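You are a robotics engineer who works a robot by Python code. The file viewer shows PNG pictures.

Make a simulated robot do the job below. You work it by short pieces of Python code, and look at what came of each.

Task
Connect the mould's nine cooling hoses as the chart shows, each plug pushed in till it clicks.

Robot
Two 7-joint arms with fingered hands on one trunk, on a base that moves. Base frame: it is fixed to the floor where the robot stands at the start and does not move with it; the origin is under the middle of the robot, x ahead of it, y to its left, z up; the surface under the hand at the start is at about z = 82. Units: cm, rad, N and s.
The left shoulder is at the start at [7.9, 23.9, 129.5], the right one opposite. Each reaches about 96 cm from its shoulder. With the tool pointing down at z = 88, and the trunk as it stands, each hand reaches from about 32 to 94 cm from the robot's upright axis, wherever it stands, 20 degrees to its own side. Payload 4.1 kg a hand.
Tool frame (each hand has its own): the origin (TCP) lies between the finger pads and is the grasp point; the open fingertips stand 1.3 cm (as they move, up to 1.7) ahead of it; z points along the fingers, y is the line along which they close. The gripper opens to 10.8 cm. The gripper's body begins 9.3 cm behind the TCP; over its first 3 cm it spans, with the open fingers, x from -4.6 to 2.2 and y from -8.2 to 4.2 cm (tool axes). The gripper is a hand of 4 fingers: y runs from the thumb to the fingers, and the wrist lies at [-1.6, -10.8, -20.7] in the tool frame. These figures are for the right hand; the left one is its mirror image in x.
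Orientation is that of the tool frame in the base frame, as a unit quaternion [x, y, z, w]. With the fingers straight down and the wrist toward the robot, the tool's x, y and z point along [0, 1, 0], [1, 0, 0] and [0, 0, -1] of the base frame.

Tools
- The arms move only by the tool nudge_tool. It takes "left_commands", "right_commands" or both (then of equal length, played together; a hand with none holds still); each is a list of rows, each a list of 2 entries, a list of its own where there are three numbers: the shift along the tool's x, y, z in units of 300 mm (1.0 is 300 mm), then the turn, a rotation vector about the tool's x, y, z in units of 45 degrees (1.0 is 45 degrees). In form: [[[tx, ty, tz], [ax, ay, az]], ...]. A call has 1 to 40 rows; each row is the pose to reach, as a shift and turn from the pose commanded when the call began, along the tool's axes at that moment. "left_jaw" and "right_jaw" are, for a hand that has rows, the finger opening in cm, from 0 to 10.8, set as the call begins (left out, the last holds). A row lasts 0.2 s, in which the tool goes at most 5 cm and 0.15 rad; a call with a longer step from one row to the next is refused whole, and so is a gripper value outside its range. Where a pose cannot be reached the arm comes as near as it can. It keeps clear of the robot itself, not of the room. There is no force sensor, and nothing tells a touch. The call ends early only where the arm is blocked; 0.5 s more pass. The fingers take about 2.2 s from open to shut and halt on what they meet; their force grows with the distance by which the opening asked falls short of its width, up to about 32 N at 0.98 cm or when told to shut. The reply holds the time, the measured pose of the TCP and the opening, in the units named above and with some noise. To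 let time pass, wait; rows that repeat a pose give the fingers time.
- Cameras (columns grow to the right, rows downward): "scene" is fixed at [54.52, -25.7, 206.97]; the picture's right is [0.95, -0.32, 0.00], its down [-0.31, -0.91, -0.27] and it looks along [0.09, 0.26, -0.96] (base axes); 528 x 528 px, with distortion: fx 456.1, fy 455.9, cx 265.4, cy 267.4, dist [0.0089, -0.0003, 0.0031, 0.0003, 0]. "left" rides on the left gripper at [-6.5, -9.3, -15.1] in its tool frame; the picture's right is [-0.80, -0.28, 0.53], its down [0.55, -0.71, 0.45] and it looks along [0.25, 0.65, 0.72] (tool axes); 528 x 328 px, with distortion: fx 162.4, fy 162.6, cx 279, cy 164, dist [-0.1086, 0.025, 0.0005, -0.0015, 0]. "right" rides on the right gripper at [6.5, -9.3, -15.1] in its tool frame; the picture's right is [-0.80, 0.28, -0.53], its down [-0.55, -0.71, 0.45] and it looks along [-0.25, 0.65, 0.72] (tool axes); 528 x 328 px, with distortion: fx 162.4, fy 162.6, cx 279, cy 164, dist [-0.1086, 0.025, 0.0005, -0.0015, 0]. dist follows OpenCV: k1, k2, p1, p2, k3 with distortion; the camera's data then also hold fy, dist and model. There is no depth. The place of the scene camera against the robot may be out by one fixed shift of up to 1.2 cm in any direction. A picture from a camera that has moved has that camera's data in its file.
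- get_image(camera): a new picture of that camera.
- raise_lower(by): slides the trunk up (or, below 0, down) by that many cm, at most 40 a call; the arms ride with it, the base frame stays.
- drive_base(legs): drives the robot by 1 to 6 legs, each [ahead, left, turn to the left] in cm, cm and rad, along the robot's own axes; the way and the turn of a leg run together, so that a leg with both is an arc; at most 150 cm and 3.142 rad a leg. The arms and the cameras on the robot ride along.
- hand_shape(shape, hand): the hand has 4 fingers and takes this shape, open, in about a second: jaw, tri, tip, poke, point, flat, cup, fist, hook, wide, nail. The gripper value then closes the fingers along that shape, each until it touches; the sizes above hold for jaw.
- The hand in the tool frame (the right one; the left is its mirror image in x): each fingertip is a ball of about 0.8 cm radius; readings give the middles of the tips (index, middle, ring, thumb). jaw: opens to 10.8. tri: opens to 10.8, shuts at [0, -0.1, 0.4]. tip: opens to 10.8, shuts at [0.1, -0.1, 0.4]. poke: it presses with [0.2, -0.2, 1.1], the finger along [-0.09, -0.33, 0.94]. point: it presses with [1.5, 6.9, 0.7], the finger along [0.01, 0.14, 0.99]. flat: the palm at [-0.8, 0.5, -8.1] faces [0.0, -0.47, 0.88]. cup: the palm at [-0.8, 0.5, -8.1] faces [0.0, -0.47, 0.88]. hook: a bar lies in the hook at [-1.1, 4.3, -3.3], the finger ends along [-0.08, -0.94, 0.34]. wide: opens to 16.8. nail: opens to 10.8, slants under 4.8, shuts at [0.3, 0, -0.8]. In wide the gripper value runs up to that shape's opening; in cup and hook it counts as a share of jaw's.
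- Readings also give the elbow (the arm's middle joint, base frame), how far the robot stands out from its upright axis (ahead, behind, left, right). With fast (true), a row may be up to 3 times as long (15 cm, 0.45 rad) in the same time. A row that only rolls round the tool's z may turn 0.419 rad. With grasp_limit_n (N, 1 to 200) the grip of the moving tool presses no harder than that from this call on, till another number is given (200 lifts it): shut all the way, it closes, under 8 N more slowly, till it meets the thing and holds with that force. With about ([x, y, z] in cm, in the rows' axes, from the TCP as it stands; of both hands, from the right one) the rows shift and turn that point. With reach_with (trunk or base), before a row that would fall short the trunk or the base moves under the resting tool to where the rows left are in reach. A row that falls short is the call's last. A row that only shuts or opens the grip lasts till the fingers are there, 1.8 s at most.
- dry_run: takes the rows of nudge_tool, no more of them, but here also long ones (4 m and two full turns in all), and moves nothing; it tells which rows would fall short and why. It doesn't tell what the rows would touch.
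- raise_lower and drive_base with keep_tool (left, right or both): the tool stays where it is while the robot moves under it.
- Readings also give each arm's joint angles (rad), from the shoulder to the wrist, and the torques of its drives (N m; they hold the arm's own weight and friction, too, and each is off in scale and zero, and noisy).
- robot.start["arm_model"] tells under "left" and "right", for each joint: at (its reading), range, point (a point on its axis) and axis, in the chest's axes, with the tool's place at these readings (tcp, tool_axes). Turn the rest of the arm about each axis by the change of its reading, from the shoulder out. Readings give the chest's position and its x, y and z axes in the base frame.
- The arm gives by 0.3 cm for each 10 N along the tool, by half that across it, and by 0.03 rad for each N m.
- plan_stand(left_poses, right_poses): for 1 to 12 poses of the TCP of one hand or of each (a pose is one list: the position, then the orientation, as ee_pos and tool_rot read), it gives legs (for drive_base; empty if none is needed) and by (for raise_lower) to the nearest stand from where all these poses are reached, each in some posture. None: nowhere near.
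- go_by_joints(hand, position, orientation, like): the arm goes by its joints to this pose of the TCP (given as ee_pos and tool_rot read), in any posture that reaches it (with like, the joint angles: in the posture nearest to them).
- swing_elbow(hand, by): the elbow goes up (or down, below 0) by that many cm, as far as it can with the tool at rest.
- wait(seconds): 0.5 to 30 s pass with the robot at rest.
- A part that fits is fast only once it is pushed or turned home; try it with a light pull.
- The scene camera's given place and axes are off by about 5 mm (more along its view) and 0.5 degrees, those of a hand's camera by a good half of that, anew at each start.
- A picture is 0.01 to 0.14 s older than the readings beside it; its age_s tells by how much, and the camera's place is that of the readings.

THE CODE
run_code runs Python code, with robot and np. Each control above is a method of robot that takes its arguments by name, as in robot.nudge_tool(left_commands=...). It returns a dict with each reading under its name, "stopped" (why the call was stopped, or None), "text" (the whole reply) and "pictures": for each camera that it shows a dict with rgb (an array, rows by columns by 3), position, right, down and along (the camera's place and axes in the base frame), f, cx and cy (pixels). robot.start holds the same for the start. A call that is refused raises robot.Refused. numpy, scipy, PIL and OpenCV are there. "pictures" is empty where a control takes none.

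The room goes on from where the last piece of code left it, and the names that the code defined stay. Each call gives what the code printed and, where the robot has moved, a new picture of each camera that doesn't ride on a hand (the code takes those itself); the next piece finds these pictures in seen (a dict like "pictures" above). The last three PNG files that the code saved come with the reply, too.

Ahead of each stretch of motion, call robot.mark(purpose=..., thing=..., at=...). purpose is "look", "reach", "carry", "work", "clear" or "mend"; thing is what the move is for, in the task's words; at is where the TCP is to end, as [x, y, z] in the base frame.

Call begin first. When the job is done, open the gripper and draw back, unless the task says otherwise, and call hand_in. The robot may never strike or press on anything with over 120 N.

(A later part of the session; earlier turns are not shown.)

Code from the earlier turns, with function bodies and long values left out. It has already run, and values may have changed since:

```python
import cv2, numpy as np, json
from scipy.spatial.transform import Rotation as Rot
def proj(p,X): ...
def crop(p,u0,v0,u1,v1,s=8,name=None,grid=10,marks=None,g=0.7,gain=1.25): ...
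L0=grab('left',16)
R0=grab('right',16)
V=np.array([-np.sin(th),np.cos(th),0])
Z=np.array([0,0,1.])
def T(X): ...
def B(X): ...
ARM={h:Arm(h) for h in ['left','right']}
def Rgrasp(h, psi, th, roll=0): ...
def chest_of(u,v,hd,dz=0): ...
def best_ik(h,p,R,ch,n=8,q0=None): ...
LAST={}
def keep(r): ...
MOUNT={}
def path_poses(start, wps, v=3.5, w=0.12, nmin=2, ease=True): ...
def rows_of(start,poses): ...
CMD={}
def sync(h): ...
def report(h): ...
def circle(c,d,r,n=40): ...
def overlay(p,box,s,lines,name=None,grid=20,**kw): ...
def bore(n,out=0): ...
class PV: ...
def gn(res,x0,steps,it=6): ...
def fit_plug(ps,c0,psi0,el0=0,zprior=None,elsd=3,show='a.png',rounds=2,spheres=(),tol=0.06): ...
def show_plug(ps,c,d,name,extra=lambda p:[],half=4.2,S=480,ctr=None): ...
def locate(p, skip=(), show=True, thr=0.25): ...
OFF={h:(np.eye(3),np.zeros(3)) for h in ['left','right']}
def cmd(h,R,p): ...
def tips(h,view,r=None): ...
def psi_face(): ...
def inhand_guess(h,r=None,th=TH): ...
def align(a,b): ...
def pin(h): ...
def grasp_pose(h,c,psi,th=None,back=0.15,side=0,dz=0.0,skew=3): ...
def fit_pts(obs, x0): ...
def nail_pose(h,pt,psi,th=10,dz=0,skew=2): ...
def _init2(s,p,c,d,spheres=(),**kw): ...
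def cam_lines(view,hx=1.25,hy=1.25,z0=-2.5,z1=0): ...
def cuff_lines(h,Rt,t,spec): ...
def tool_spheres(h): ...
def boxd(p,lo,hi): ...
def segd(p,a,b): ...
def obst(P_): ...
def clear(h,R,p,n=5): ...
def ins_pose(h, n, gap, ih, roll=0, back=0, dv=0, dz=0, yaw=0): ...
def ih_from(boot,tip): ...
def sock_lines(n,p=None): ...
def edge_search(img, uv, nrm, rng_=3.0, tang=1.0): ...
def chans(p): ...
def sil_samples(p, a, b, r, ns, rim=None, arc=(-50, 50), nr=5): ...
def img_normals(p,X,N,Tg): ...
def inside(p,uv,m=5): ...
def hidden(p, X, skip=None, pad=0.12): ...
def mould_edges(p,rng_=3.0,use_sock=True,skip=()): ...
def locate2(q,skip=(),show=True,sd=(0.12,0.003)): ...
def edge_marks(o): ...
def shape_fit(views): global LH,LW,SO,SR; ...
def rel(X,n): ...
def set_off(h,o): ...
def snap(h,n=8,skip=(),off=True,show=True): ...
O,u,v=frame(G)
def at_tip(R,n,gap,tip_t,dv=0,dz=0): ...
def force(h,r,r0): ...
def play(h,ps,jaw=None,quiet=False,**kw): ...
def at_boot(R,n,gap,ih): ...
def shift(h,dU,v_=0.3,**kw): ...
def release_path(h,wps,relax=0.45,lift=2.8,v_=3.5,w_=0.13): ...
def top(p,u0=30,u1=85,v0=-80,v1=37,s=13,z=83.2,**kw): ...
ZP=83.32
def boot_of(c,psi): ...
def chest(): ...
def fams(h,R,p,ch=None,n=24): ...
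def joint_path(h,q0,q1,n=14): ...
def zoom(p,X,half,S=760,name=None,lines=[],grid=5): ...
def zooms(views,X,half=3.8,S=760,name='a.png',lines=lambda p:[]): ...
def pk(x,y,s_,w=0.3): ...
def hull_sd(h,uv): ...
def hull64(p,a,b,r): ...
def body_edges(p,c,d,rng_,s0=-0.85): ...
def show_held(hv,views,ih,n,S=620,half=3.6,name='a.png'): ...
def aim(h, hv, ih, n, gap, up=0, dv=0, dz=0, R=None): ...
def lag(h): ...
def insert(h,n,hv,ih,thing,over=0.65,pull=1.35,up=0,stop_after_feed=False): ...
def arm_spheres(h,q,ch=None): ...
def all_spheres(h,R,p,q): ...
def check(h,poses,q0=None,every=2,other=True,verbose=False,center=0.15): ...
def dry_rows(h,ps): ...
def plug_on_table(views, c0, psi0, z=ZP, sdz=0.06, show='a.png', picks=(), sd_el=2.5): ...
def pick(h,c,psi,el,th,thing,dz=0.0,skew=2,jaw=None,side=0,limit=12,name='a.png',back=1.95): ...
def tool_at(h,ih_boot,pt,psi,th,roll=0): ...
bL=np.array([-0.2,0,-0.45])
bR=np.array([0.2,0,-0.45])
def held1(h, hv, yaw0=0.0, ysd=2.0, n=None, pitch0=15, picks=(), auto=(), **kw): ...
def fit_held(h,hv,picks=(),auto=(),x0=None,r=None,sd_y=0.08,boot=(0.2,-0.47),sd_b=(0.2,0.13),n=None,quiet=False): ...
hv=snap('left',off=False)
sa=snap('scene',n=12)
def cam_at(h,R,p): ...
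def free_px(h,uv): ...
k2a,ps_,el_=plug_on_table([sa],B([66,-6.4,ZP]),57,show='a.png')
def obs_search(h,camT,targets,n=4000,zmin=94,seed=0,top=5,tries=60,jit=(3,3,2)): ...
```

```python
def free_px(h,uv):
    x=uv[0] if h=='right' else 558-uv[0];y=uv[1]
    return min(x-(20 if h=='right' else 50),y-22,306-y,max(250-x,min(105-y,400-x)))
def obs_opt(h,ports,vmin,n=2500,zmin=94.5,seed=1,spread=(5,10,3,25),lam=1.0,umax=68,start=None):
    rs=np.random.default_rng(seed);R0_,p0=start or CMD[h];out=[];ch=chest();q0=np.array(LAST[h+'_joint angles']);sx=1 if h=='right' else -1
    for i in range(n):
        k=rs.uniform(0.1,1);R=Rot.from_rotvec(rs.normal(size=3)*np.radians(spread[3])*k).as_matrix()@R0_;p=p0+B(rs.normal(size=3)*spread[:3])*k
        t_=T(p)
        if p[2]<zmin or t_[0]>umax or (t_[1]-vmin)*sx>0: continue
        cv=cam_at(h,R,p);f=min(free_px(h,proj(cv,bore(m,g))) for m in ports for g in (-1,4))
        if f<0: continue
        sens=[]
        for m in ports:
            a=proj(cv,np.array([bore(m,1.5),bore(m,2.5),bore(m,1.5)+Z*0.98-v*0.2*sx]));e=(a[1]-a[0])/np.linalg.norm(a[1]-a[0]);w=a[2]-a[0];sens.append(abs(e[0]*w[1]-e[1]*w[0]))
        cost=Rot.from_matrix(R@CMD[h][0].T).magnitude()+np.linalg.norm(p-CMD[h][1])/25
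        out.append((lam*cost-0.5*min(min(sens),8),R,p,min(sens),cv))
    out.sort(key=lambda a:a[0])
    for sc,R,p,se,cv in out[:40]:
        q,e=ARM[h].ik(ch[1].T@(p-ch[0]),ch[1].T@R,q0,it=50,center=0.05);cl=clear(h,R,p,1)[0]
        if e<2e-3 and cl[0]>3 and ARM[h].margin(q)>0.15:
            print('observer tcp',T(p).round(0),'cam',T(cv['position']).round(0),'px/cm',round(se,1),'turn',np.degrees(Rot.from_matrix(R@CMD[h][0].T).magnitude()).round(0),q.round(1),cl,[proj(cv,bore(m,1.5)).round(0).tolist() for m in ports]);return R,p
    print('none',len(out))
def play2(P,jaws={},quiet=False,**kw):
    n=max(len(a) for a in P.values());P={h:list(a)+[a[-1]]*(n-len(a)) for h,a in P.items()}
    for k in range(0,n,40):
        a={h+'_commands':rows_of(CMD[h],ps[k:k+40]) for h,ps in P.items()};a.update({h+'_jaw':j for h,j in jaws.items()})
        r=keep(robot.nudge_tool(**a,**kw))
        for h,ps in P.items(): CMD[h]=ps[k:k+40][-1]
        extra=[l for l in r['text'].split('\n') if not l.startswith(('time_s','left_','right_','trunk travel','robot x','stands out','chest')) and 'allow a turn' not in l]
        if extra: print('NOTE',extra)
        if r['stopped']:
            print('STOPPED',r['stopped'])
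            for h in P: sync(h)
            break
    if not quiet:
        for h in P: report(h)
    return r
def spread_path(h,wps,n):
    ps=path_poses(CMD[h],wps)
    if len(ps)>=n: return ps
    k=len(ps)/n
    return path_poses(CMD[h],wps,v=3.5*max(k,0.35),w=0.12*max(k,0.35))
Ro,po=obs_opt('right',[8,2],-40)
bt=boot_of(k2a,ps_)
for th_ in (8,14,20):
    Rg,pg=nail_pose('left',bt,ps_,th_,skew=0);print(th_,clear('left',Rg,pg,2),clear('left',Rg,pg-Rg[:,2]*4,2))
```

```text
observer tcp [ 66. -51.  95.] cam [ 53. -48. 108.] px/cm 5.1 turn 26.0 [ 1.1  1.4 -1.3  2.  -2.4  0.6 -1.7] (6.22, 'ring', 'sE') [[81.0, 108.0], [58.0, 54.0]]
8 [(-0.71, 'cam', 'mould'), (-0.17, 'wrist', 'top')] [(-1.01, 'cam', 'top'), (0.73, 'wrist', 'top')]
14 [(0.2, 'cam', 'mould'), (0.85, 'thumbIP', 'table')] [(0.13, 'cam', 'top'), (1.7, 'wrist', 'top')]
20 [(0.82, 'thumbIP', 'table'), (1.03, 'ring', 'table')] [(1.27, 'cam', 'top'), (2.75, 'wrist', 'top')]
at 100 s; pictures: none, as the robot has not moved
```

```python
import inspect
sv=snap('scene')
from PIL import Image
Image.fromarray(sv['rgb'].astype(np.uint8)).resize((1056,1056),Image.LANCZOS).save('s.png')
```

```text
at 100 s; pictures: s.png
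```

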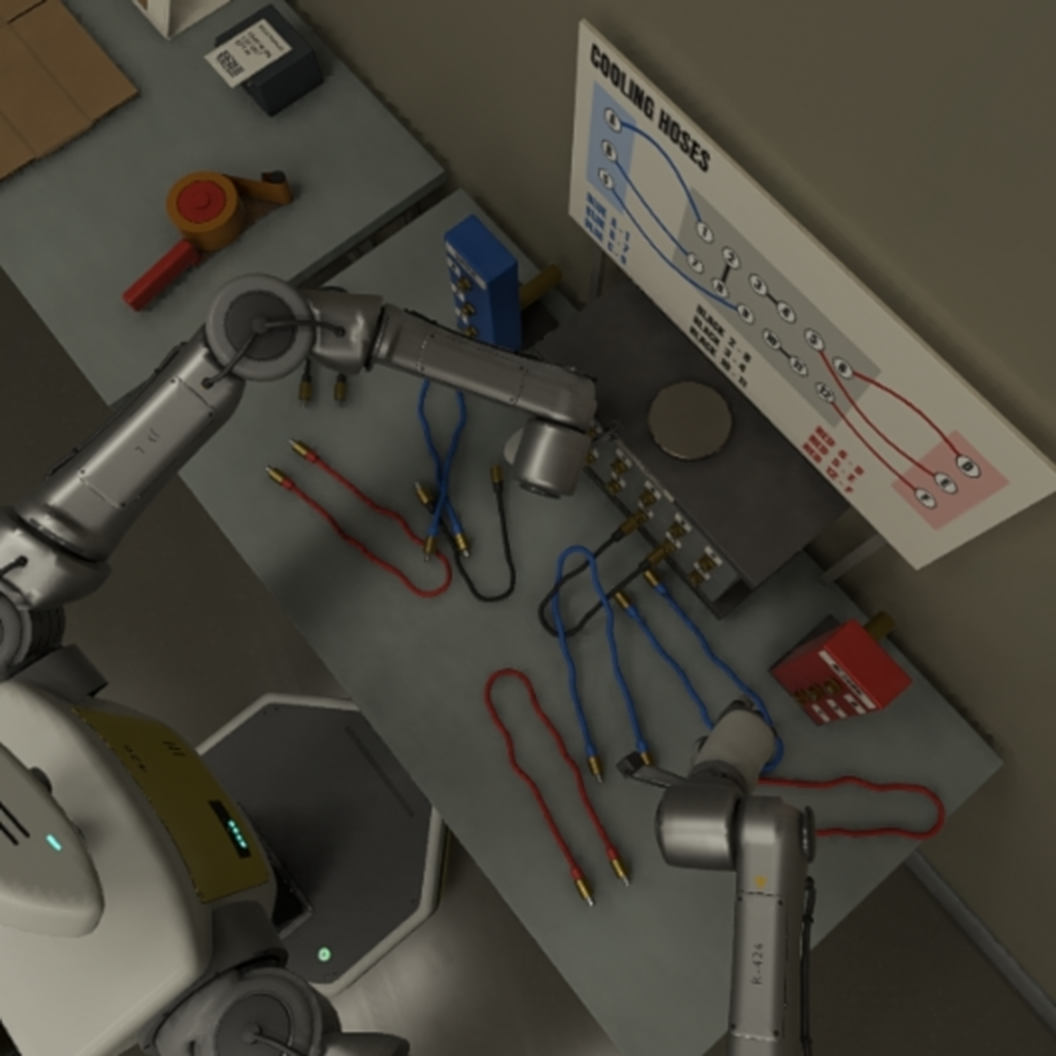

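```python
print(bL,bR,OFF)
top(sv,name='t.png',gain=1.8)
```

```text
[-0.2   0.   -0.45] [ 0.2   0.   -0.45] {'left': (array([[ 0.99997737, -0.00148453,  0.0065623 ],
       [ 0.00147049,  0.99999662,  0.00214399],
       [-0.00656546, -0.00213429,  0.99997617]]), array([ 0.02396199, -0.09836583,  0.2059839 ])), 'right': (array([[ 9.99999915e-01, -3.98716926e-04,  1.08307429e-04],
       [ 3.99035925e-04,  9.99995535e-01, -2.96143328e-03],
       [-1.07126172e-04,  2.96147625e-03,  9.99995609e-01]]), array([ 0.05008889,  0.00757276, -0.13432677]))}
at 100 s; pictures: t.png
```

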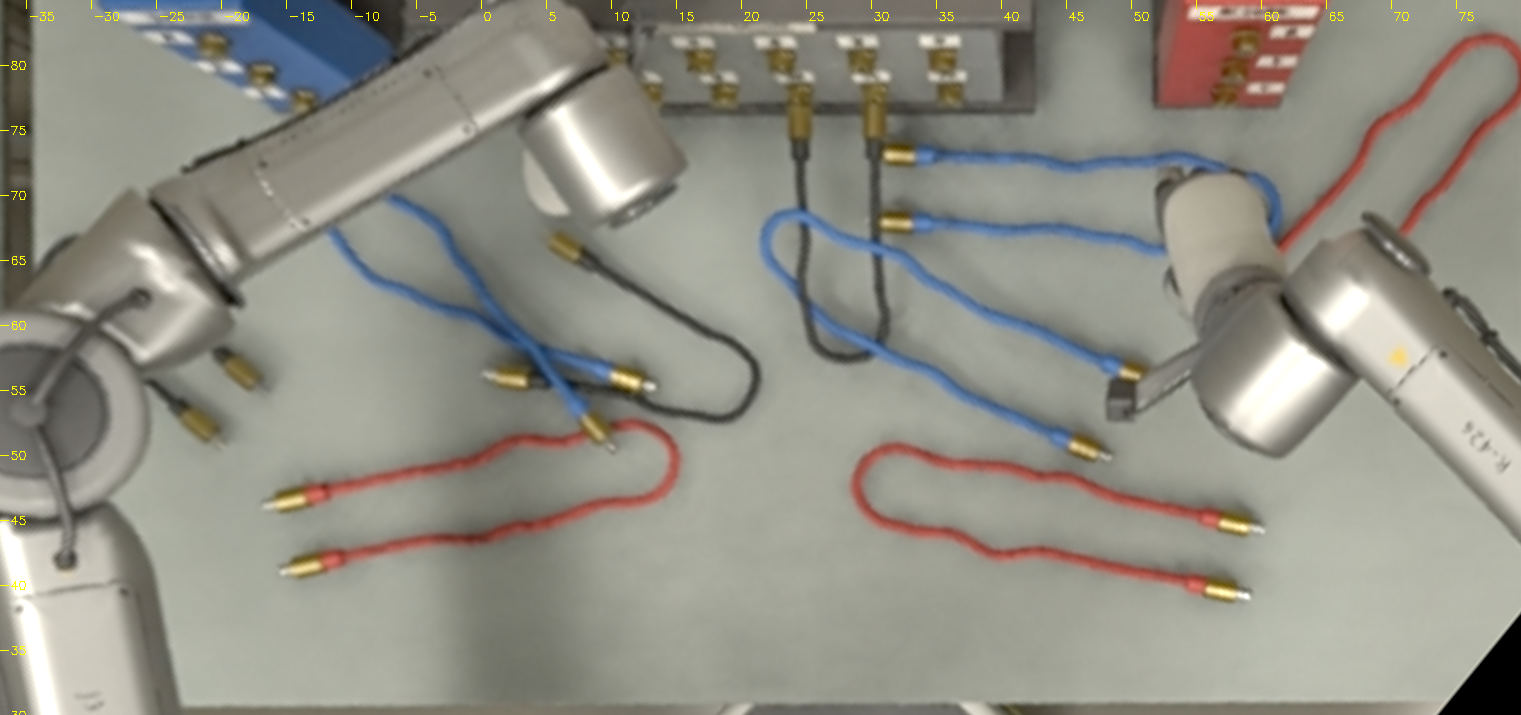

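```python
h='left'
print(T(k2a),ps_,T(bt))
Rg,pg=nail_pose(h,bt,ps_,20)
print('grasp clear',clear(h,Rg,pg))
R_,p_=CMD[h]
pre=cmd(h,Rg,pg-Rg[:,2]*4.0)
ps=path_poses(CMD[h],[(R_,p_-u*2.0+Z*0.3),pre])
q=check(h,ps,every=1);dry_rows(h,ps)
q=check(h,path_poses(pre,[cmd(h,Rg,pg)]),q0=q,every=1)
pr=spread_path('right',[(Ro,po)],len(ps));check('right',pr);dry_rows('right',pr)
print(T(po),T(cam_at('right',Ro,po)['position']))
print(T(pre[1]))
```

```text
[65.88781098 -6.63538307 83.31920413] 57.69269522925667 [64.86164757 -8.25815497 83.31920413]
grasp clear [(0.82, 'thumbIP', 'table'), (0.98, 'cam', 'mould'), (1.03, 'ring', 'table'), (1.21, 'mid', 'table'), (1.31, 'dip', 'table')]
rows 13 margin 0.23 ik err 0.0 q end [1.61, 0.36, -1.96, 0.92, -1.22, 1.77, 0.34]
   [(-2.0, ('w6', 'top'), 12), (1.2, ('cam', 'top'), 12), (2.4, ('wrist', 'top'), 12), (3.1, ('fore', 'top'), 12), (3.2, ('bracket', 'top'), 12), (3.5, ('mcp', 's1'), 0), (3.9, ('pip', 's7'), 0)]
  dry: every row is in reach
rows 2 margin 0.25 ik err 0.0 q end [1.55, 0.33, -1.99, 0.85, -1.24, 1.74, 0.3]
   [(-3.2, ('w6', 'top'), 1), (0.6, ('thumbIP', 'table'), 1), (0.8, ('ring', 'table'), 1), (0.9, ('cam', 'top'), 0), (1.0, ('mid', 'table'), 1), (1.1, ('cam', 'mould'), 1), (1.1, ('dip', 'table'), 1)]
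rows 11 margin 0.44 ik err 0.0 q end [1.14, 1.44, -1.28, 1.97, -2.42, 0.61, -1.72]
   [(6.2, ('ring', 'sE'), 10), (6.7, ('mid', 'sE'), 10), (7.2, ('pip', 'return'), 10), (7.4, ('pip', 'sD'), 8), (7.8, ('dip', 'return'), 10), (8.0, ('mcp', 'sD'), 10), (8.4, ('dip', 'sE'), 6)]
  dry: every row is in reach
[ 66.11068507 -50.76681999  94.7287898 ] [ 52.52586133 -48.23294984 107.72851822]
[64.21316176 -9.14983978 86.43300544]
at 100 s; pictures: scene
```

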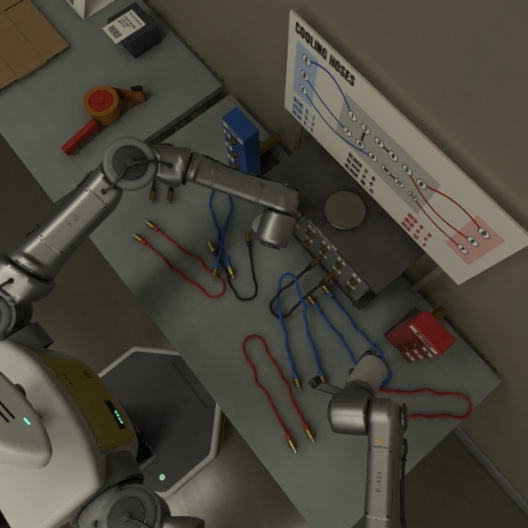

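```python
for nm,c,r_ in all_spheres(h,Rg,pg,q): print(nm,T(c).round(1),r_)
lv=snap('left',off=False)
L=[(circle(c,c-sv['position'],r_),(255,0,255)) for nm,c,r_ in all_spheres('left',*CMD['left'],LAST['left_joint angles'])]
Image.fromarray(overlay(sv,(90,120,330,290),5,L,gain=1.5,g=0.8)).save('a.png')
```

```text
cam [ 74.1 -12.4 100.3] 1.45
bracket [ 69.1 -15.   97.5] 0.75
bracket [ 70.3 -14.3  98.2] 0.75
bracket [ 71.6 -13.7  98.9] 0.75
bracket [ 72.8 -13.   99.5] 0.75
wrist [ 69.9 -20.9 101.8] 4.6
wrist [ 68.7 -19.3  99.5] 3.9
wrist [ 67.6 -17.7  97.3] 3.4
wrist [ 66.8 -16.6  95.8] 3.3
wrist [ 65.6 -15.   93.6] 3.2
wrist [ 64.5 -13.4  91.3] 3.1
wrist [ 63.3 -11.7  89.1] 2.8
thenar [ 67.5 -12.2  90. ] 1.9
thenar [ 67.7 -11.5  87.6] 1.5
thumbIP [ 67.9 -10.3  84.3] 1.0
mcp [61.3 -8.2 90.7] 1.4
pip [61.3 -6.8 86.6] 0.9
dip [62.5 -6.9 84.6] 0.8
mid [61.1 -7.8 84.6] 0.9
ring [60.3 -9.6 84.4] 0.9
w6 [ 69.1 -21.6 101.4] 4.3
w6 [ 71.1 -19.4 101.9] 4.3
w6 [ 73.2 -17.3 102.4] 4.3
w6 [ 74.9 -15.5 102.8] 4.3
fore [ 70.7 -13.  105.6] 4.0
fore [ 66.8 -10.  108.4] 4.0
fore [ 62.9  -7.1 111.2] 4.0
fore [ 59.1  -4.2 114. ] 4.8
elbow [ 4.96e+01 -1.00e-01  1.18e+02] 7.0
upper [ 36.2   0.6 119.2] 6.0
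  left edges 0 33 mad 0.09 corr [ 0.01  0.02 -0.28] [-1.7  2.1  0.5] bias [ 0.  -0.2]
at 100 s; pictures: a.png
```

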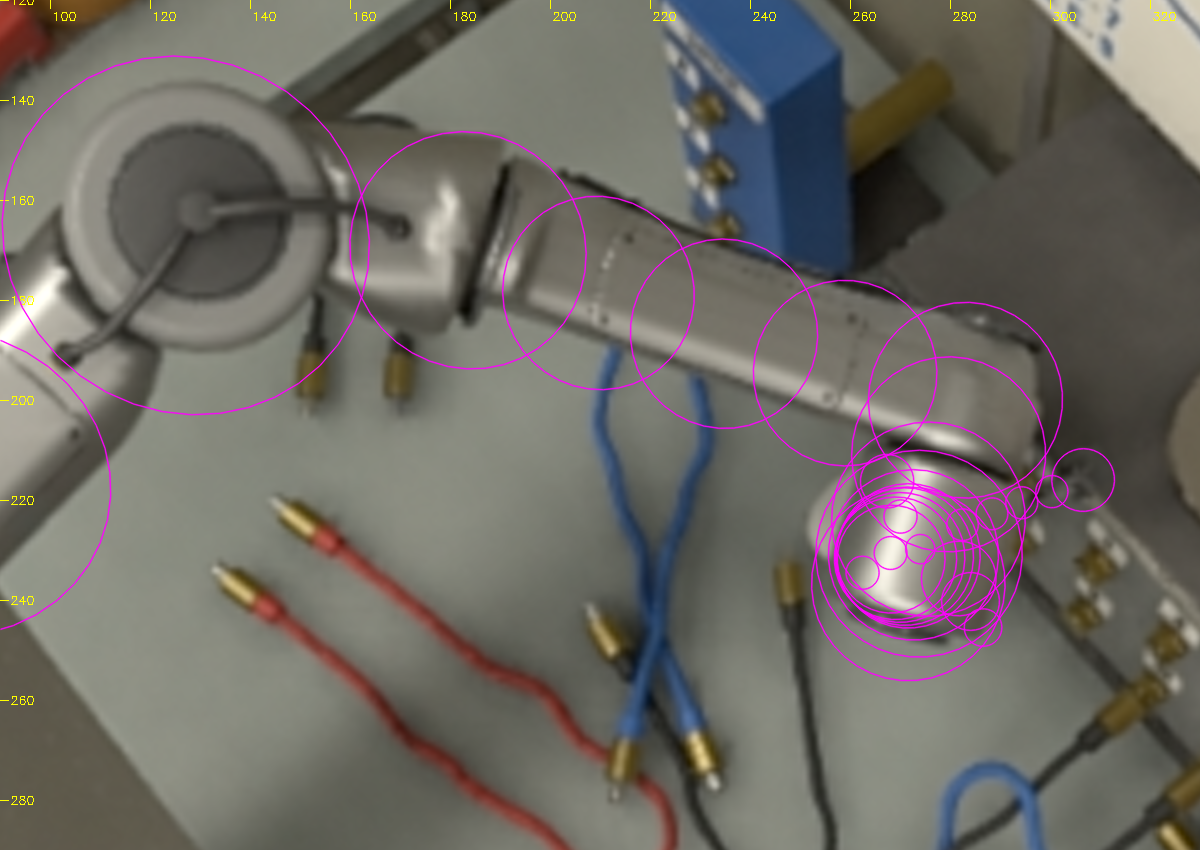

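```python
import time
print(LAST['text'][-900:])
def reach(h,R,p,ch,q0=None):
    o=[(m,q) for m,q in best_ik(h,p,R,ch,n=14) if q[5]>0]
    if not o: return None
    m,q=o[0];S=arm_spheres(h,q,ch);cl=min((min(obst(c).values())-r_,nm) for nm,c,r_ in S)
    return round(float(m),2),round(float(q[3]),2),round(float(cl[0]),1),cl[1]
Rg,pg=nail_pose('right',bt,ps_,18)
for ub,vb in [(2,-22.4),(2,-12),(2,-5),(2,3)]:
    ch=chest_of(ub,vb,0,-10);print(ub,vb,'pick',reach('right',Rg,pg,ch))
    for n in (9,8,7,2,1):
        R,p=tool_at('right',bR,T(bore(n,2.0)),0,18,10);print('   ',n,reach('right',R,p,ch),end='')
    print()
print(T(chest()[0]),T(chest_of(2,-22.4,0,-10)[0]))
```

```text
8]]
left_joint angles: [1.649, 0.583, -1.773, 1.234, -1.564, 1.335, -0.583]
left_joint torques: [26.28, 8.87, 7.76, -2.09, 0.52, 0.23, 0.14]
left_elbow: [42.41, 24.77, 125.24]
right_ee_pos: [77.65, -27.37, 93.93]
right_tool_rot: [0.495, 0.869, 0.0, -0.002]
right_gripper_width: 2.73
right_shape: nail
right_fingertips: [[0.05, 2.22, -0.67], [-0.9, -0.39, -5.01], [-2.7, -0.67, -5.89], [-0.05, -2.1, -0.93]]
right_joint angles: [1.381, 1.433, -1.518, 1.868, -1.908, 0.754, -2.37]
right_joint torques: [16.36, 7.24, 8.99, -0.83, 0.3, -0.66, -0.07]
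right_elbow: [55.72, -62.54, 126.81]
left joints allow a turn about the tool's z of: [4.363, -6.283]
trunk travel left (down, up): [-69.2, 24.8]
robot x, y, heading: [9.48, -20.01, 0.366]
stands out: [74.2, 28.9, 38.2, 64.6]
chest position: [10.31, -19.84, 118.41]
chest axes: [[0.9347, 0.3554, -0.0048], [-0.3554, 0.9347, 0.0012], [0.0049, 0.0005, 1.0]]
2 -22.4 pick (0.54, 1.27, 14.4, 'w6')
    9 (0.54, 0.88, 5.4, 'w6')    8 (0.45, 0.67, 5.6, 'w6')    7 (0.23, 0.31, 6.2, 'w6')    2 (0.43, 0.74, 12.4, 'w6')    1 (0.32, 0.43, 12.5, 'w6')
2 -12 pick (0.62, 1.54, 14.4, 'w6')
    9 (0.55, 1.15, 5.3, 'w6')    8 (0.5, 1.03, 5.3, 'w6')    7 (0.54, 0.86, 5.4, 'w6')    2 (0.56, 1.08, 12.3, 'w6')    1 (0.43, 0.93, 12.3, 'w6')
2 -5 pick (0.55, 1.68, 14.4, 'w6')
    9 (0.64, 1.26, 5.3, 'w6')    8 (0.57, 1.18, 5.3, 'w6')    7 (0.6, 1.06, 5.2, 'w6')    2 (0.6, 1.23, 12.3, 'w6')    1 (0.52, 1.12, 12.3, 'w6')
2 3 pick (0.4, 1.81, 14.4, 'w6')
    9 (0.67, 1.34, 5.6, 'w6')    8 (0.55, 1.3, 5.5, 'w6')    7 (0.55, 1.23, 5.3, 'w6')    2 (0.59, 1.34, 12.4, 'w6')    1 (0.61, 1.27, 12.3, 'w6')
[  2.59273059 -22.2080942  118.41      ] [  2.55 -22.2  119.4 ]
at 100 s; pictures: none, as the robot has not moved
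```

```python
def mirror(R,p,v0):
    M=np.eye(3)-2*np.outer(V,V);t_=T(p);t_[1]=2*v0-t_[1];return M@R@np.diag([-1,1,1]),B(t_)
Rm_,pm_=mirror(Ro,po,-16.5);print(T(pm_))
def obs_opt2(h,ports,vmin,ch,start,n=3000,zmin=94.5,seed=1,spread=(5,8,3,22),lam=0.6,umax=68,cap=7.5,avoid=(),q0=None,ref=None):
    rs=np.random.default_rng(seed);R0_,p0=start;ref=ref or CMD[h];out=[];q0=np.array(LAST[h+'_joint angles']) if q0 is None else q0;sx=1 if h=='right' else -1
    for i in range(n):
        k=rs.uniform(0.1,1);R=Rot.from_rotvec(rs.normal(size=3)*np.radians(spread[3])*k).as_matrix()@R0_;p=p0+B(rs.normal(size=3)*spread[:3])*k
        t_=T(p)
        if p[2]<zmin or t_[0]>umax or (t_[1]-vmin)*sx>0: continue
        cv=cam_at(h,R,p);f=min(free_px(h,proj(cv,bore(m,g))) for m in ports for g in (-1,4))
        if f<0: continue
        sens=[]
        for m in ports:
            a=proj(cv,np.array([bore(m,1.5),bore(m,2.5),bore(m,1.5)+Z*0.98-v*0.2*sx]));e=(a[1]-a[0])/np.linalg.norm(a[1]-a[0]);w=a[2]-a[0];sens.append(abs(e[0]*w[1]-e[1]*w[0]))
        cost=Rot.from_matrix(R@ref[0].T).magnitude()+np.linalg.norm(p-ref[1])/25
        out.append((lam*cost-0.5*min(min(sens),cap),R,p,min(sens),cv))
    out.sort(key=lambda a:a[0])
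    for sc,R,p,se,cv in out[:150]:
        cl=clear(h,R,p,1)[0]
        if cl[0]<3: continue
        q,e=ARM[h].ik(ch[1].T@(p-ch[0]),ch[1].T@R,q0,it=60,center=0.05)
        if e>2e-3 or ARM[h].margin(q)<0.2: continue
        S=[(n_,p+R@c,r_) for n_,c,r_ in tool_spheres(h)]+arm_spheres(h,q,ch)
        if min(min(obst(c).values())-r_ for n_,c,r_ in S)<2.5: continue
        dd=min([np.linalg.norm(c-c2)-r_-r2 for n_,c,r_ in S for n2,c2,r2 in avoid]+[99])
        if dd<4: continue
        print('observer tcp',T(p).round(0),'cam',T(cv['position']).round(0),'px/cm',round(se,1),'turn',np.degrees(Rot.from_matrix(R@CMD[h][0].T).magnitude()).round(0),q.round(1),cl,'to other',round(dd,1),[proj(cv,bore(m,1.5)).round(0).tolist() for m in ports]);return R,p,q
    print('none',len(out))
def body_at(h,R,p,ch,q0=None):
    q,e=ARM[h].ik(ch[1].T@(p-ch[0]),ch[1].T@R,np.array(LAST[h+'_joint angles']) if q0 is None else q0,it=80,center=0.05)
    return [(n_,p+R@c,r_) for n_,c,r_ in tool_spheres(h)]+arm_spheres(h,q,ch)
ch2=chest_of(2,-10.4,0,-11)
av=sum([body_at('right',*tool_at('right',bR,T(bore(n,3.5)),0,18,10),ch2) for n in (8,2)],[])+body_at('right',Rg,pg,ch2)
print([ (n_,T(c).round(0).tolist()) for n_,c,r_ in av if n_ in('w6','cam','elbow')][:6])
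o1=obs_opt2('left',[8,9,2],5,ch2,(Rm_,pm_),avoid=av)
o2=obs_opt2('left',[8,9],5,ch2,(Rm_,pm_),avoid=av,zmin=90)
```

```text
[66.11068507 17.76681999 94.7287898 ]
[('cam', [73.0, -7.0, 108.0]), ('w6', [63.0, -7.0, 109.0]), ('w6', [65.0, -8.0, 111.0]), ('w6', [68.0, -9.0, 112.0]), ('w6', [70.0, -10.0, 113.0]), ('elbow', [50.0, -36.0, 119.0])]
observer tcp [65. 11. 95.] cam [ 52.   5. 107.] px/cm 4.7 turn 87.0 [ 1.8  1.1 -2.   2.1 -2.6  1.  -1.2] (6.36, 'pip', 'sA') to other 8.0 [[440.0, 97.0], [481.0, 75.0], [442.0, 39.0]]
observer tcp [63. 12. 91.] cam [ 55.   8. 108.] px/cm 5.7 turn 79.0 [ 1.6  1.2 -1.9  1.9 -2.   0.7 -1.6] (7.05, 'pip', 'sB') to other 10.1 [[434.0, 79.0], [473.0, 64.0]]
at 100 s; pictures: none, as the robot has not moved
```

```python
def los(cpos,X,S):
    if not S: return 9
    Cc=np.array([c for n_,c,r_ in S]);Rr=np.array([r_ for n_,c,r_ in S]);d=X-cpos;t=np.clip((Cc-cpos)@d/(d@d),0,1)
    return float((np.linalg.norm(cpos+t[:,None]*d-Cc,axis=1)-Rr).min())
def work_body(h,n,ch,roll=10,th=18,gap=2.0+1.3+0.5):
    return body_at(h,*tool_at(h,bR if h=='right' else bL,T(bore(n,gap+0.6)),0,th,roll if h=='right' else -roll),ch)
def obs3(h,ports,ch,starts,work,avoid,n=4000,zmin=90,seed=1,lam=0.6,cap=9,vlim=None,q0=None,ref=None,dmin=4,rounds=3,umax=70,mq=0.2):
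    rs=np.random.default_rng(seed);ref=ref or CMD[h];q0=np.array(LAST[h+'_joint angles']) if q0 is None else q0;sx=1 if h=='right' else -1
    AC=np.array([c for n_,c,r_ in avoid]);AR=np.array([r_ for n_,c,r_ in avoid]);TS=tool_spheres(h)+[('tip',np.array([0,2.2,-0.7]),0.8),('tip',np.array([0,-2.1,-0.9]),0.8)]
    TC=np.array([c for n_,c,r_ in TS]);TR=np.array([r_ for n_,c,r_ in TS]);BP={m:np.array([bore(m,-1),bore(m,4),bore(m,1.5),bore(m,2.5),bore(m,1.5)+Z*0.98-v*0.2*sx,bore(m,0.5)]) for m in ports}
    pool=[(0,R,p,q0) for R,p in starts];best=[]
    for rd in range(rounds):
        out=[]
        for i in range(n//rounds):
            _,R0_,p0,qq=pool[rs.integers(len(pool))];k=rs.uniform(0.1,1)*0.55**rd
            R=Rot.from_rotvec(rs.normal(size=3)*np.radians(30)*k).as_matrix()@R0_;p=p0+B(rs.normal(size=3)*[7,9,4])*k;t_=T(p)
            if p[2]<zmin or t_[0]>umax or (vlim is not None and (t_[1]-vlim)*sx>0): continue
            cv=cam_at(h,R,p);sens=[]
            for m in ports:
                a=proj(cv,BP[m])
                if min(free_px(h,a[0]),free_px(h,a[1]))<0 or ((BP[m][0]-cv['position'])@cv['along'])<3: break
                if min(los(cv['position'],BP[m][j],work[m]) for j in (5,3))<0.3: break
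                e=(a[3]-a[2])/np.linalg.norm(a[3]-a[2]);w=a[4]-a[2];sens.append(abs(e[0]*w[1]-e[1]*w[0]))
            if len(sens)<len(ports): continue
            Cw=p+TC@R.T
            if (np.linalg.norm(Cw[:,None]-AC[None],axis=2)-TR[:,None]-AR[None]).min()<dmin or (Cw[:,2]-TR).min()<zmin-2: continue
            cost=Rot.from_matrix(R@ref[0].T).magnitude()+np.linalg.norm(p-ref[1])/25
            out.append((lam*cost-0.5*min(min(sens),cap),R,p,qq,sens,cv))
        out.sort(key=lambda a:a[0]);good=[]
        for sc,R,p,qq,se,cv in out[:120]:
            q,e=ARM[h].ik(ch[1].T@(p-ch[0]),ch[1].T@R,qq,it=50,center=0.05)
            if e>2e-3 or ARM[h].margin(q)<mq or q[5]<0.15: continue
            S=[(n_,p+R@c,r_) for n_,c,r_ in TS]+arm_spheres(h,q,ch)
            cl=min(min(obst(c).values())-r_ for n_,c,r_ in S)
            dd=min((np.linalg.norm(c-AC,axis=1)-AR-r_).min() for n_,c,r_ in S)
            if cl<2.5 or dd<dmin: continue
            good.append((sc,R,p,q,se,cv,cl,dd))
            if len(good)>=6: break
        best=sorted(best+good,key=lambda a:a[0])[:6]
        if best: pool=[a[:4] for a in best]
    if not best: print('none');return None
    sc,R,p,q,se,cv,cl,dd=best[0]
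    print('observer tcp',T(p).round(0),'z',T(R[:,2]).round(2),'cam',T(cv['position']).round(0),'px/cm',np.round(se,1),'turn',np.degrees(Rot.from_matrix(R@ref[0].T).magnitude()).round(0),q.round(1),'clear',round(cl,1),round(dd,1),[proj(cv,bore(m,1.5)).round(0).tolist() for m in ports]);return R,p,q
work={m:work_body('right',m,ch2) for m in (8,9,2,7,1)}
t0=time.time()
av=work[8]+work[9]+body_at('right',Rg,pg,ch2)
for zm in (88,91):
    o=obs3('left',[8,9],ch2,[o1[:2],o2[:2]],work,av,zmin=zm,vlim=-2)
print(time.time()-t0)
o3=obs3('left',[8,9,2],ch2,[o1[:2],o2[:2]],work,av+work[2],zmin=90,vlim=-2)
```

```text
observer tcp [68. 17. 89.] z [-0.56 -0.55 -0.61] cam [ 73.  20. 107.] px/cm [ 9.  11.9] turn 74.0 [ 1.2  1.  -1.5  1.  -1.   1.2 -2.6] clear 3.6 19.9 [[478.0, 122.0], [506.0, 118.0]]
observer tcp [60. 12. 92.] z [-0.57 -0.46 -0.68] cam [ 65.  12. 110.] px/cm [ 8.2 13.1] turn 71.0 [ 1.3  1.1 -1.5  1.4 -1.2  1.2 -2.2] clear 7.1 11.7 [[458.0, 64.0], [502.0, 57.0]]
3.435185432434082
observer tcp [61.  6. 92.] z [-0.51 -0.79 -0.33] cam [ 70.  13. 107.] px/cm [ 5.4  5.5 12.1] turn 68.0 [ 1.1  1.1 -1.4  1.3 -0.9  1.2 -2.1] clear 5.0 7.0 [[417.0, 120.0], [434.0, 127.0], [487.0, 128.0]]
at 100 s; pictures: none, as the robot has not moved
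```

```python
oL=o
Rg,pg=nail_pose('right',bt,ps_,18)
dV=12
R_,p_=CMD['left']
psL=path_poses(CMD['left'],[(R_,p_-u*3.0+Z*0.5),(oL[0],oL[1]-V*dV)])
hi=pg-Rg[:,2]*4+Z*8.0
psR=path_poses(CMD['right'],[(Rg,hi-V*dV)])
print(len(psL),len(psR),T(hi-V*dV))
def check2(P,every=2):
    ch=chest();n=max(len(a) for a in P.values());q={h:np.array(LAST[h+'_joint angles']) for h in P};worst={};mm={h:9 for h in P};em=0
    for i in range(n):
        S={}
        for h in P:
            R_,p_=P[h][min(i,len(P[h])-1)];q[h],e=ARM[h].ik(ch[1].T@(p_-ch[0]),ch[1].T@R_,q[h],it=24,center=0.03);mm[h]=min(mm[h],ARM[h].margin(q[h]));em=max(em,e);S[h]=all_spheres(h,R_,p_,q[h])
        if i%every and i<n-1: continue
        for h in P:
            for nm,c,r_ in S[h]:
                D=obst(c);k=min(D,key=D.get);key=(h[0],nm,k)
                if key not in worst or D[k]-r_<worst[key][0]: worst[key]=(round(float(D[k]-r_),1),i)
        dd=min((np.linalg.norm(c-c2)-r_-r2,nm,n2) for nm,c,r_ in S['left'] for n2,c2,r2 in S['right'])
        if 'arms' not in worst or dd[0]<worst['arms'][0]: worst['arms']=(round(float(dd[0]),1),(i,dd[1],dd[2]))
    print('rows',n,'margins',{h:round(m,2) for h,m in mm.items()},'ik',round(em,3),{h:q[h].round(1).tolist() for h in P});print('  arms',worst.pop('arms'),sorted([(a[0],k,a[1]) for k,a in worst.items()])[:6])
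    return q
psR=spread_path('right',[(Rg,hi-V*dV)],len(psL)+2)
check2({'left':psL,'right':psR},1);dry_rows('left',psL);dry_rows('right',psR)
```

```text
14 12 [ 64.30650323 -21.19593796  94.67874599]
rows 15 margins {'left': np.float64(0.67), 'right': np.float64(0.5)} ik 0.0 {'left': [1.3, 1.1, -1.5, 1.4, -1.2, 1.2, -2.2], 'right': [1.6, 0.6, -1.4, 1.7, -2.2, 1.5, -0.9]}
  arms (13.4, (14, 'cam', 'cam')) [(3.0, ('l', 'cam', 'top'), 0), (3.4, ('l', 'mcp', 's1'), 0), (3.8, ('l', 'pip', 's7'), 0), (3.9, ('l', 'bracket', 'top'), 0), (4.0, ('l', 'thenar', 's2'), 0), (4.1, ('l', 'dip', 's7'), 0)]
  dry: every row is in reach
  dry: every row is in reach
at 100 s; pictures: scene
```

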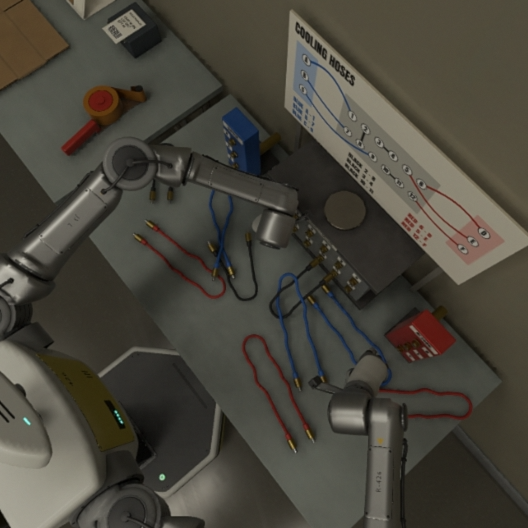

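```python
robot.mark(purpose='mend',thing='dropped plug of the black hose 2-8',at=(pg-Rg[:,2]*4).round(1).tolist())
r=play2({'left':psL,'right':psR},jaws={'left':2.6})
r=keep(robot.drive_base(legs=[[0,dV,0]]));print(r['stopped'],r['robot x, y, heading'] if 'robot x, y, heading' in r else '',T(r['chest position']))
sync('left');sync('right');report('left');report('right')
h='right'
ps=path_poses(CMD[h],[(Rg,pg-Rg[:,2]*4.0)]);check(h,ps)
r=play(h,ps)
hv=snap('right');lv=snap('left');sv=snap('scene')
k2a,ps_,el_=plug_on_table([hv,lv,sv],k2a,ps_)
Image.fromarray(np.hstack([crop(hv,0,0,528,328,s=1.5,gain=1.6,g=0.8),crop(lv,0,0,528,328,s=1.5,gain=1.6,g=0.8)])).save('b.png')
```

```text
left t 104.3 T [ 6.023e+01 -5.000e-02  9.163e+01] err [ 0.12 -0.08  0.05] [ 0.09 -0.17 -0.05] [-1. -1. -3.] w 2.64 tips [-0.2, 2.07, -0.64] [-0.08, -2.13, -0.86] 
  q [1.36, 1.15, -1.57, 1.47, -1.18, 1.14, -2.22] tau [21.62, 9.98, 9.2, -1.1, 1.28, -0.32, 0.04] chest z 118.35
right t 104.3 T [ 64.26 -21.37  94.71] err [-0.06 -0.15  0.09] [-0.03 -0.19 -0.02] [4. 0. 6.] w 2.73 tips [0.05, 2.22, -0.67] [-0.05, -2.1, -0.93] 
  q [1.49, 0.62, -1.33, 1.79, -2.28, 1.57, -0.95] tau [21.02, 5.52, 8.87, -0.41, -0.37, -0.02, -0.17] chest z 118.35
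None [5.6, -8.65, 0.361] [  2.65482792  -9.82295214 118.33      ]
left t 106.0 T [60.37 12.11 91.66] err [-0.01  0.06  0.02] [ 0.01 -0.06 -0.02] [ 0. -1. -1.] w 2.64 tips [-0.2, 2.07, -0.64] [-0.08, -2.13, -0.86] 
  q [1.36, 1.15, -1.56, 1.47, -1.18, 1.14, -2.22] tau [22.67, 8.82, 9.33, -0.38, 1.21, -0.25, 0.11] chest z 118.33
right t 106.0 T [64.15 -9.17 94.65] err [-0.06  0.02  0.01] [ 0.06 -0.02 -0.01] [ 1. -0.  2.] w 2.73 tips [0.05, 2.22, -0.67] [-0.05, -2.1, -0.93] 
  q [1.49, 0.61, -1.33, 1.78, -2.27, 1.58, -0.95] tau [20.08, 6.21, 8.79, 0.04, -0.3, -0.12, -0.11] chest z 118.33
rows 5 margin 0.46 ik err 0.0 q end [1.46, 0.55, -1.51, 1.71, -2.35, 1.44, -0.85]
   [(4.6, ('thumbIP', 'table'), 4), (5.0, ('ring', 'table'), 4), (5.1, ('dip', 'table'), 4), (5.1, ('mid', 'table'), 4), (7.0, ('pip', 'table'), 4), (7.3, ('pip', 's2'), 0), (7.5, ('thenar', 'table'), 4)]
right t 108.0 T [64.43 -9.32 86.91] err [ 0.12 -0.04  0.28] [ 0.13 -0.2   0.18] [ 2.  0. -3.] w 2.73 tips [0.05, 2.22, -0.67] [-0.05, -2.1, -0.93] 
  q [1.4, 0.56, -1.41, 1.74, -2.4, 1.5, -0.9] tau [21.37, 4.61, 8.92, 0.49, -0.26, 0.06, -0.19] chest z 118.35
  right edges 126 0 mad 0.07 corr [ 0.07 -0.12  0.13] [-2.8 -3.  -1.4] bias [0.39 0.  ]
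  off [ 0.23 -0.11  0.23] [ 4.8  3.3 -1.3]
  left edges 41 9 mad 0.08 corr [-0.03  0.06 -0.21] [-1.2  1.6  1.5] bias [ 0.18 -0.17]
  off [-0.08 -0.17  0.26] [ 0.6 -0.1 -4.3]
plug [ 6.582e+01 -6.670e+00  8.338e+01  5.541e+01 -5.530e+00 -4.000e-02] [44, 40, 7]
at 108 s; pictures: scene, a.png, b.png
```

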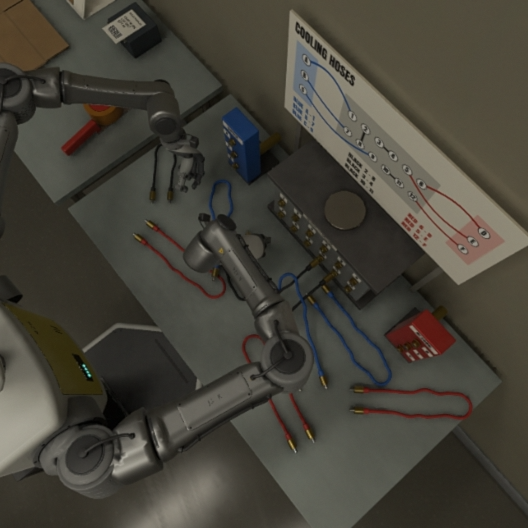

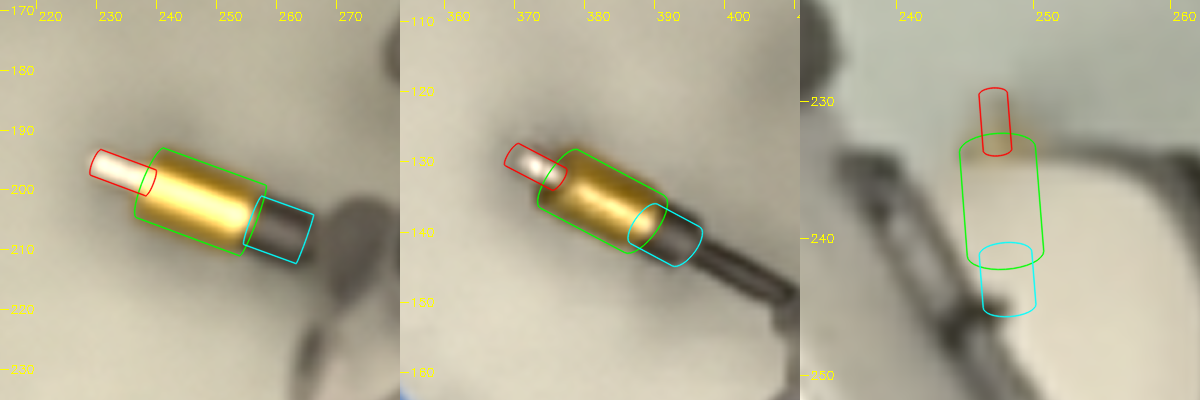

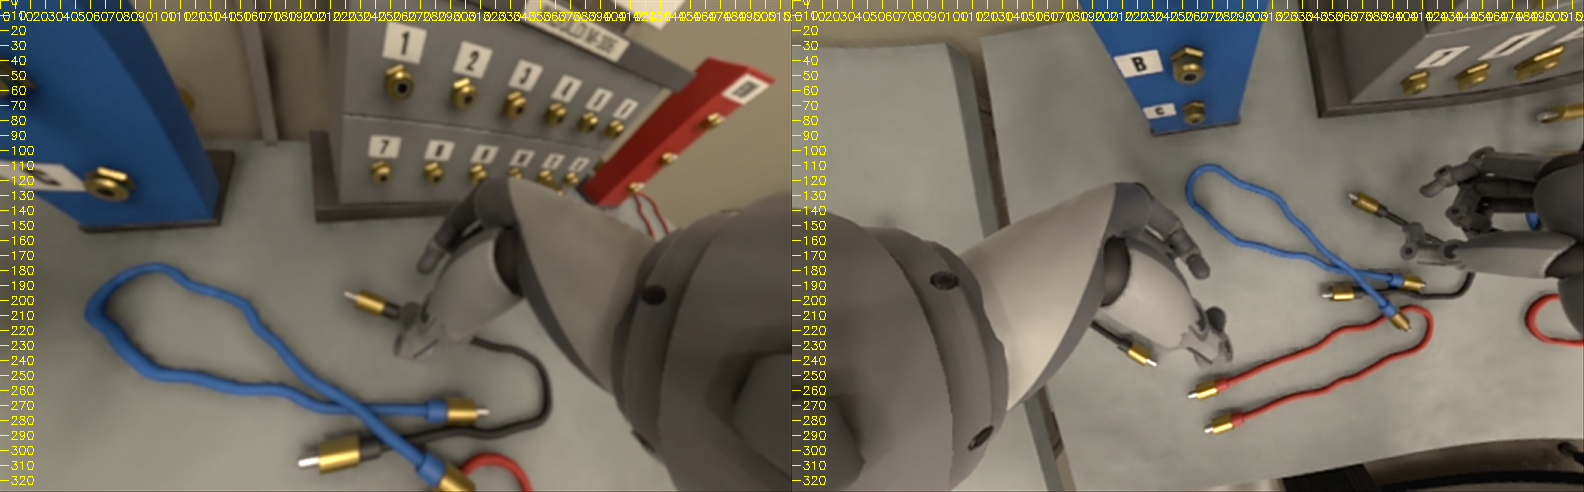

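```python
k2a,ps_,el_=plug_on_table([hv,lv],k2a,ps_,show=None)
b=pick('right',k2a,ps_,el_,18,'plug of the black hose 2-8')
```

```text
plug [65.82 -6.69 83.35 55.23 -5.72 -0.09] [44, 40]
down F [ 0.2  0.3 -1.6] [0.05, 2.22, -0.67] [-0.05, -2.1, -0.93]
true-aim [ 0.05  0.09 -0.07]
shut w 0.66 [0.3, 1.03, -0.72] [0.14, -1.36, -0.87]
at 111 s; pictures: scene, a.png
```

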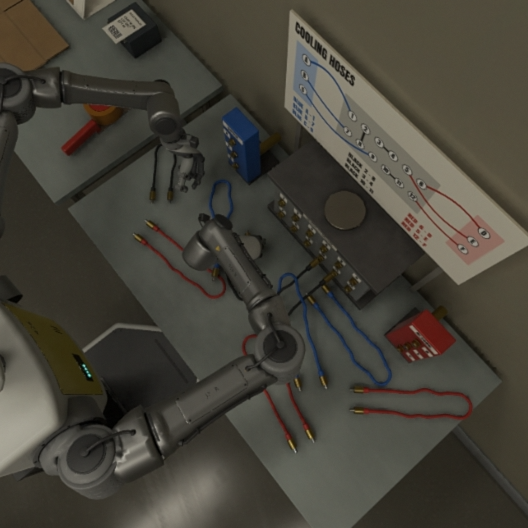

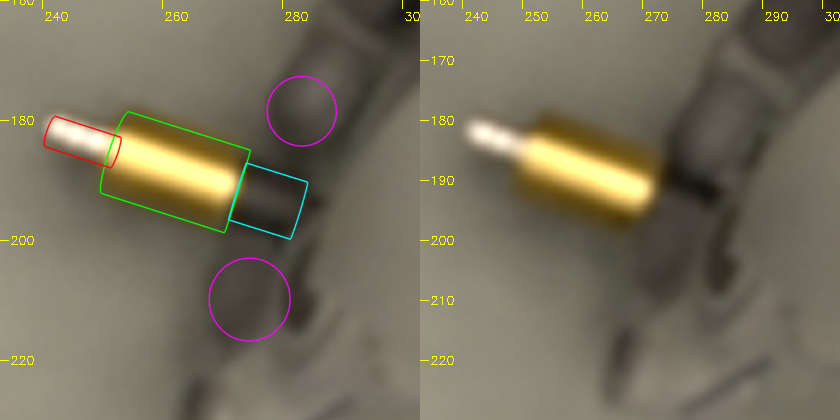

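```python
h='right';n=8
def carry(h,n,thing,via=(),gap=2.0,th=18,roll=10,limit=25,lift=1.6,other=None,v_=3.0,w_=0.12,run=True,yaw=0):
    R_,p_=CMD[h];bb=bR if h=='right' else bL;sx=1 if h=='right' else -1
    Rn,pn=tool_at(h,bb,T(bore(n,gap+4.4)),psi_face()+yaw,th,roll*sx)
    s0=(R_,p_+Z*lift);ps=path_poses(s0,list(via)+[cmd(h,Rn,pn)],v=v_,w=w_)
    if not run:
        if other is None: check(h,ps)
        else:
            oh='left' if h=='right' else 'right';check2({h:ps,oh:spread_path(oh,other,len(ps))})
        dry_rows(h,ps);return ps
    robot.mark(purpose='carry',thing=thing,at=pn.round(1).tolist())
    r=play(h,[(R_,p_+Z*lift*k) for k in (0.4,1)],quiet=True);print('lifted w',r[h+'_gripper_width'])
    if other is None: r=play(h,ps,jaw=0,grasp_limit_n=limit)
    else:
        oh='left' if h=='right' else 'right';r=play2({h:ps,oh:spread_path(oh,other,len(ps))},jaws={h:0},grasp_limit_n=limit)
    return r
print(psi_face())
via=[tool_at(h,bR,[66.2,-10.5,88.2],38,18,3)]
ps=carry(h,n,'',via,run=False,yaw=3)
```

```text
0.2796711563959491
rows 10 margin 0.33 ik err 0.0 q end [1.51, 0.47, -1.5, 1.33, -1.97, 1.67, -0.33]
   [(2.8, ('thumbIP', 'table'), 0), (3.1, ('ring', 'table'), 0), (3.2, ('mid', 'table'), 0), (3.3, ('dip', 'table'), 0), (5.2, ('pip', 'table'), 0), (5.5, ('cam', 'top'), 9), (5.7, ('dip', 's8'), 6)]
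  dry: every row is in reach
at 111 s; pictures: scene
```

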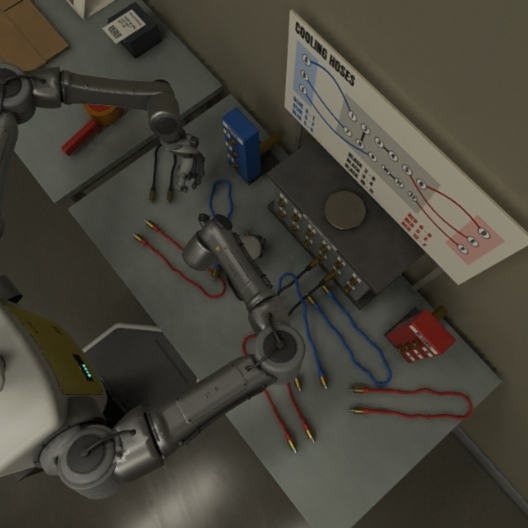

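```python
r=carry(h,n,'plug of the black hose 2-8, to socket 8',via,yaw=-3,th=21)
hv=snap('right');lv=snap('left')
ih=held1(h,hv,yaw0=-4,ysd=4,n=n,auto=[lv])
show_held(hv,[hv,lv],ih,n,S=700)
```

```text
lifted w 0.58
right t 114.9 T [ 68.62 -14.42  88.77] err [-0.   -0.07  0.08] [ 0.05 -0.24  0.05] [ 1. -4.  3.] w 0.34 tips [0.26, 1.1, -0.63] [0.15, -1.2, -0.76] 
  q [1.45, 0.46, -1.39, 1.35, -2.07, 1.78, -0.22] tau [22.56, 6.51, 8.18, 0.2, 0.08, 0.4, -0.1] chest z 118.19
  right edges 99 41 mad 0.11 corr [-0.19  0.   -0.04] [-1.  -0.6 -1.6] bias [ 0.42 -0.27]
  off [0.18 0.02 0.07] [ 2.4 -3.   4.4]
  left edges 42 8 mad 0.08 corr [-0.01  0.06 -0.22] [-2.2  1.2  1. ] bias [ 0.18 -0.18]
  off [-0.08 -0.2   0.29] [ 1.5  0.7 -3.8]
boot [ 0.11 -0.07 -0.48] yaw,pitch [-5.7 17.2] bias -0.02 tip [ 4.3  -0.49  0.82] sd [0.02 0.07 0.1 ] skew 2.7
  res [[-0.9, -0.4, -0.1, -0.4, 0.1, -0.7], (22, 0.8), (19, 0.6)]
  tip gap,left,up [2.16 0.37 0.23] dir [2.1 4.9]
at 115 s; pictures: scene, a.png
```

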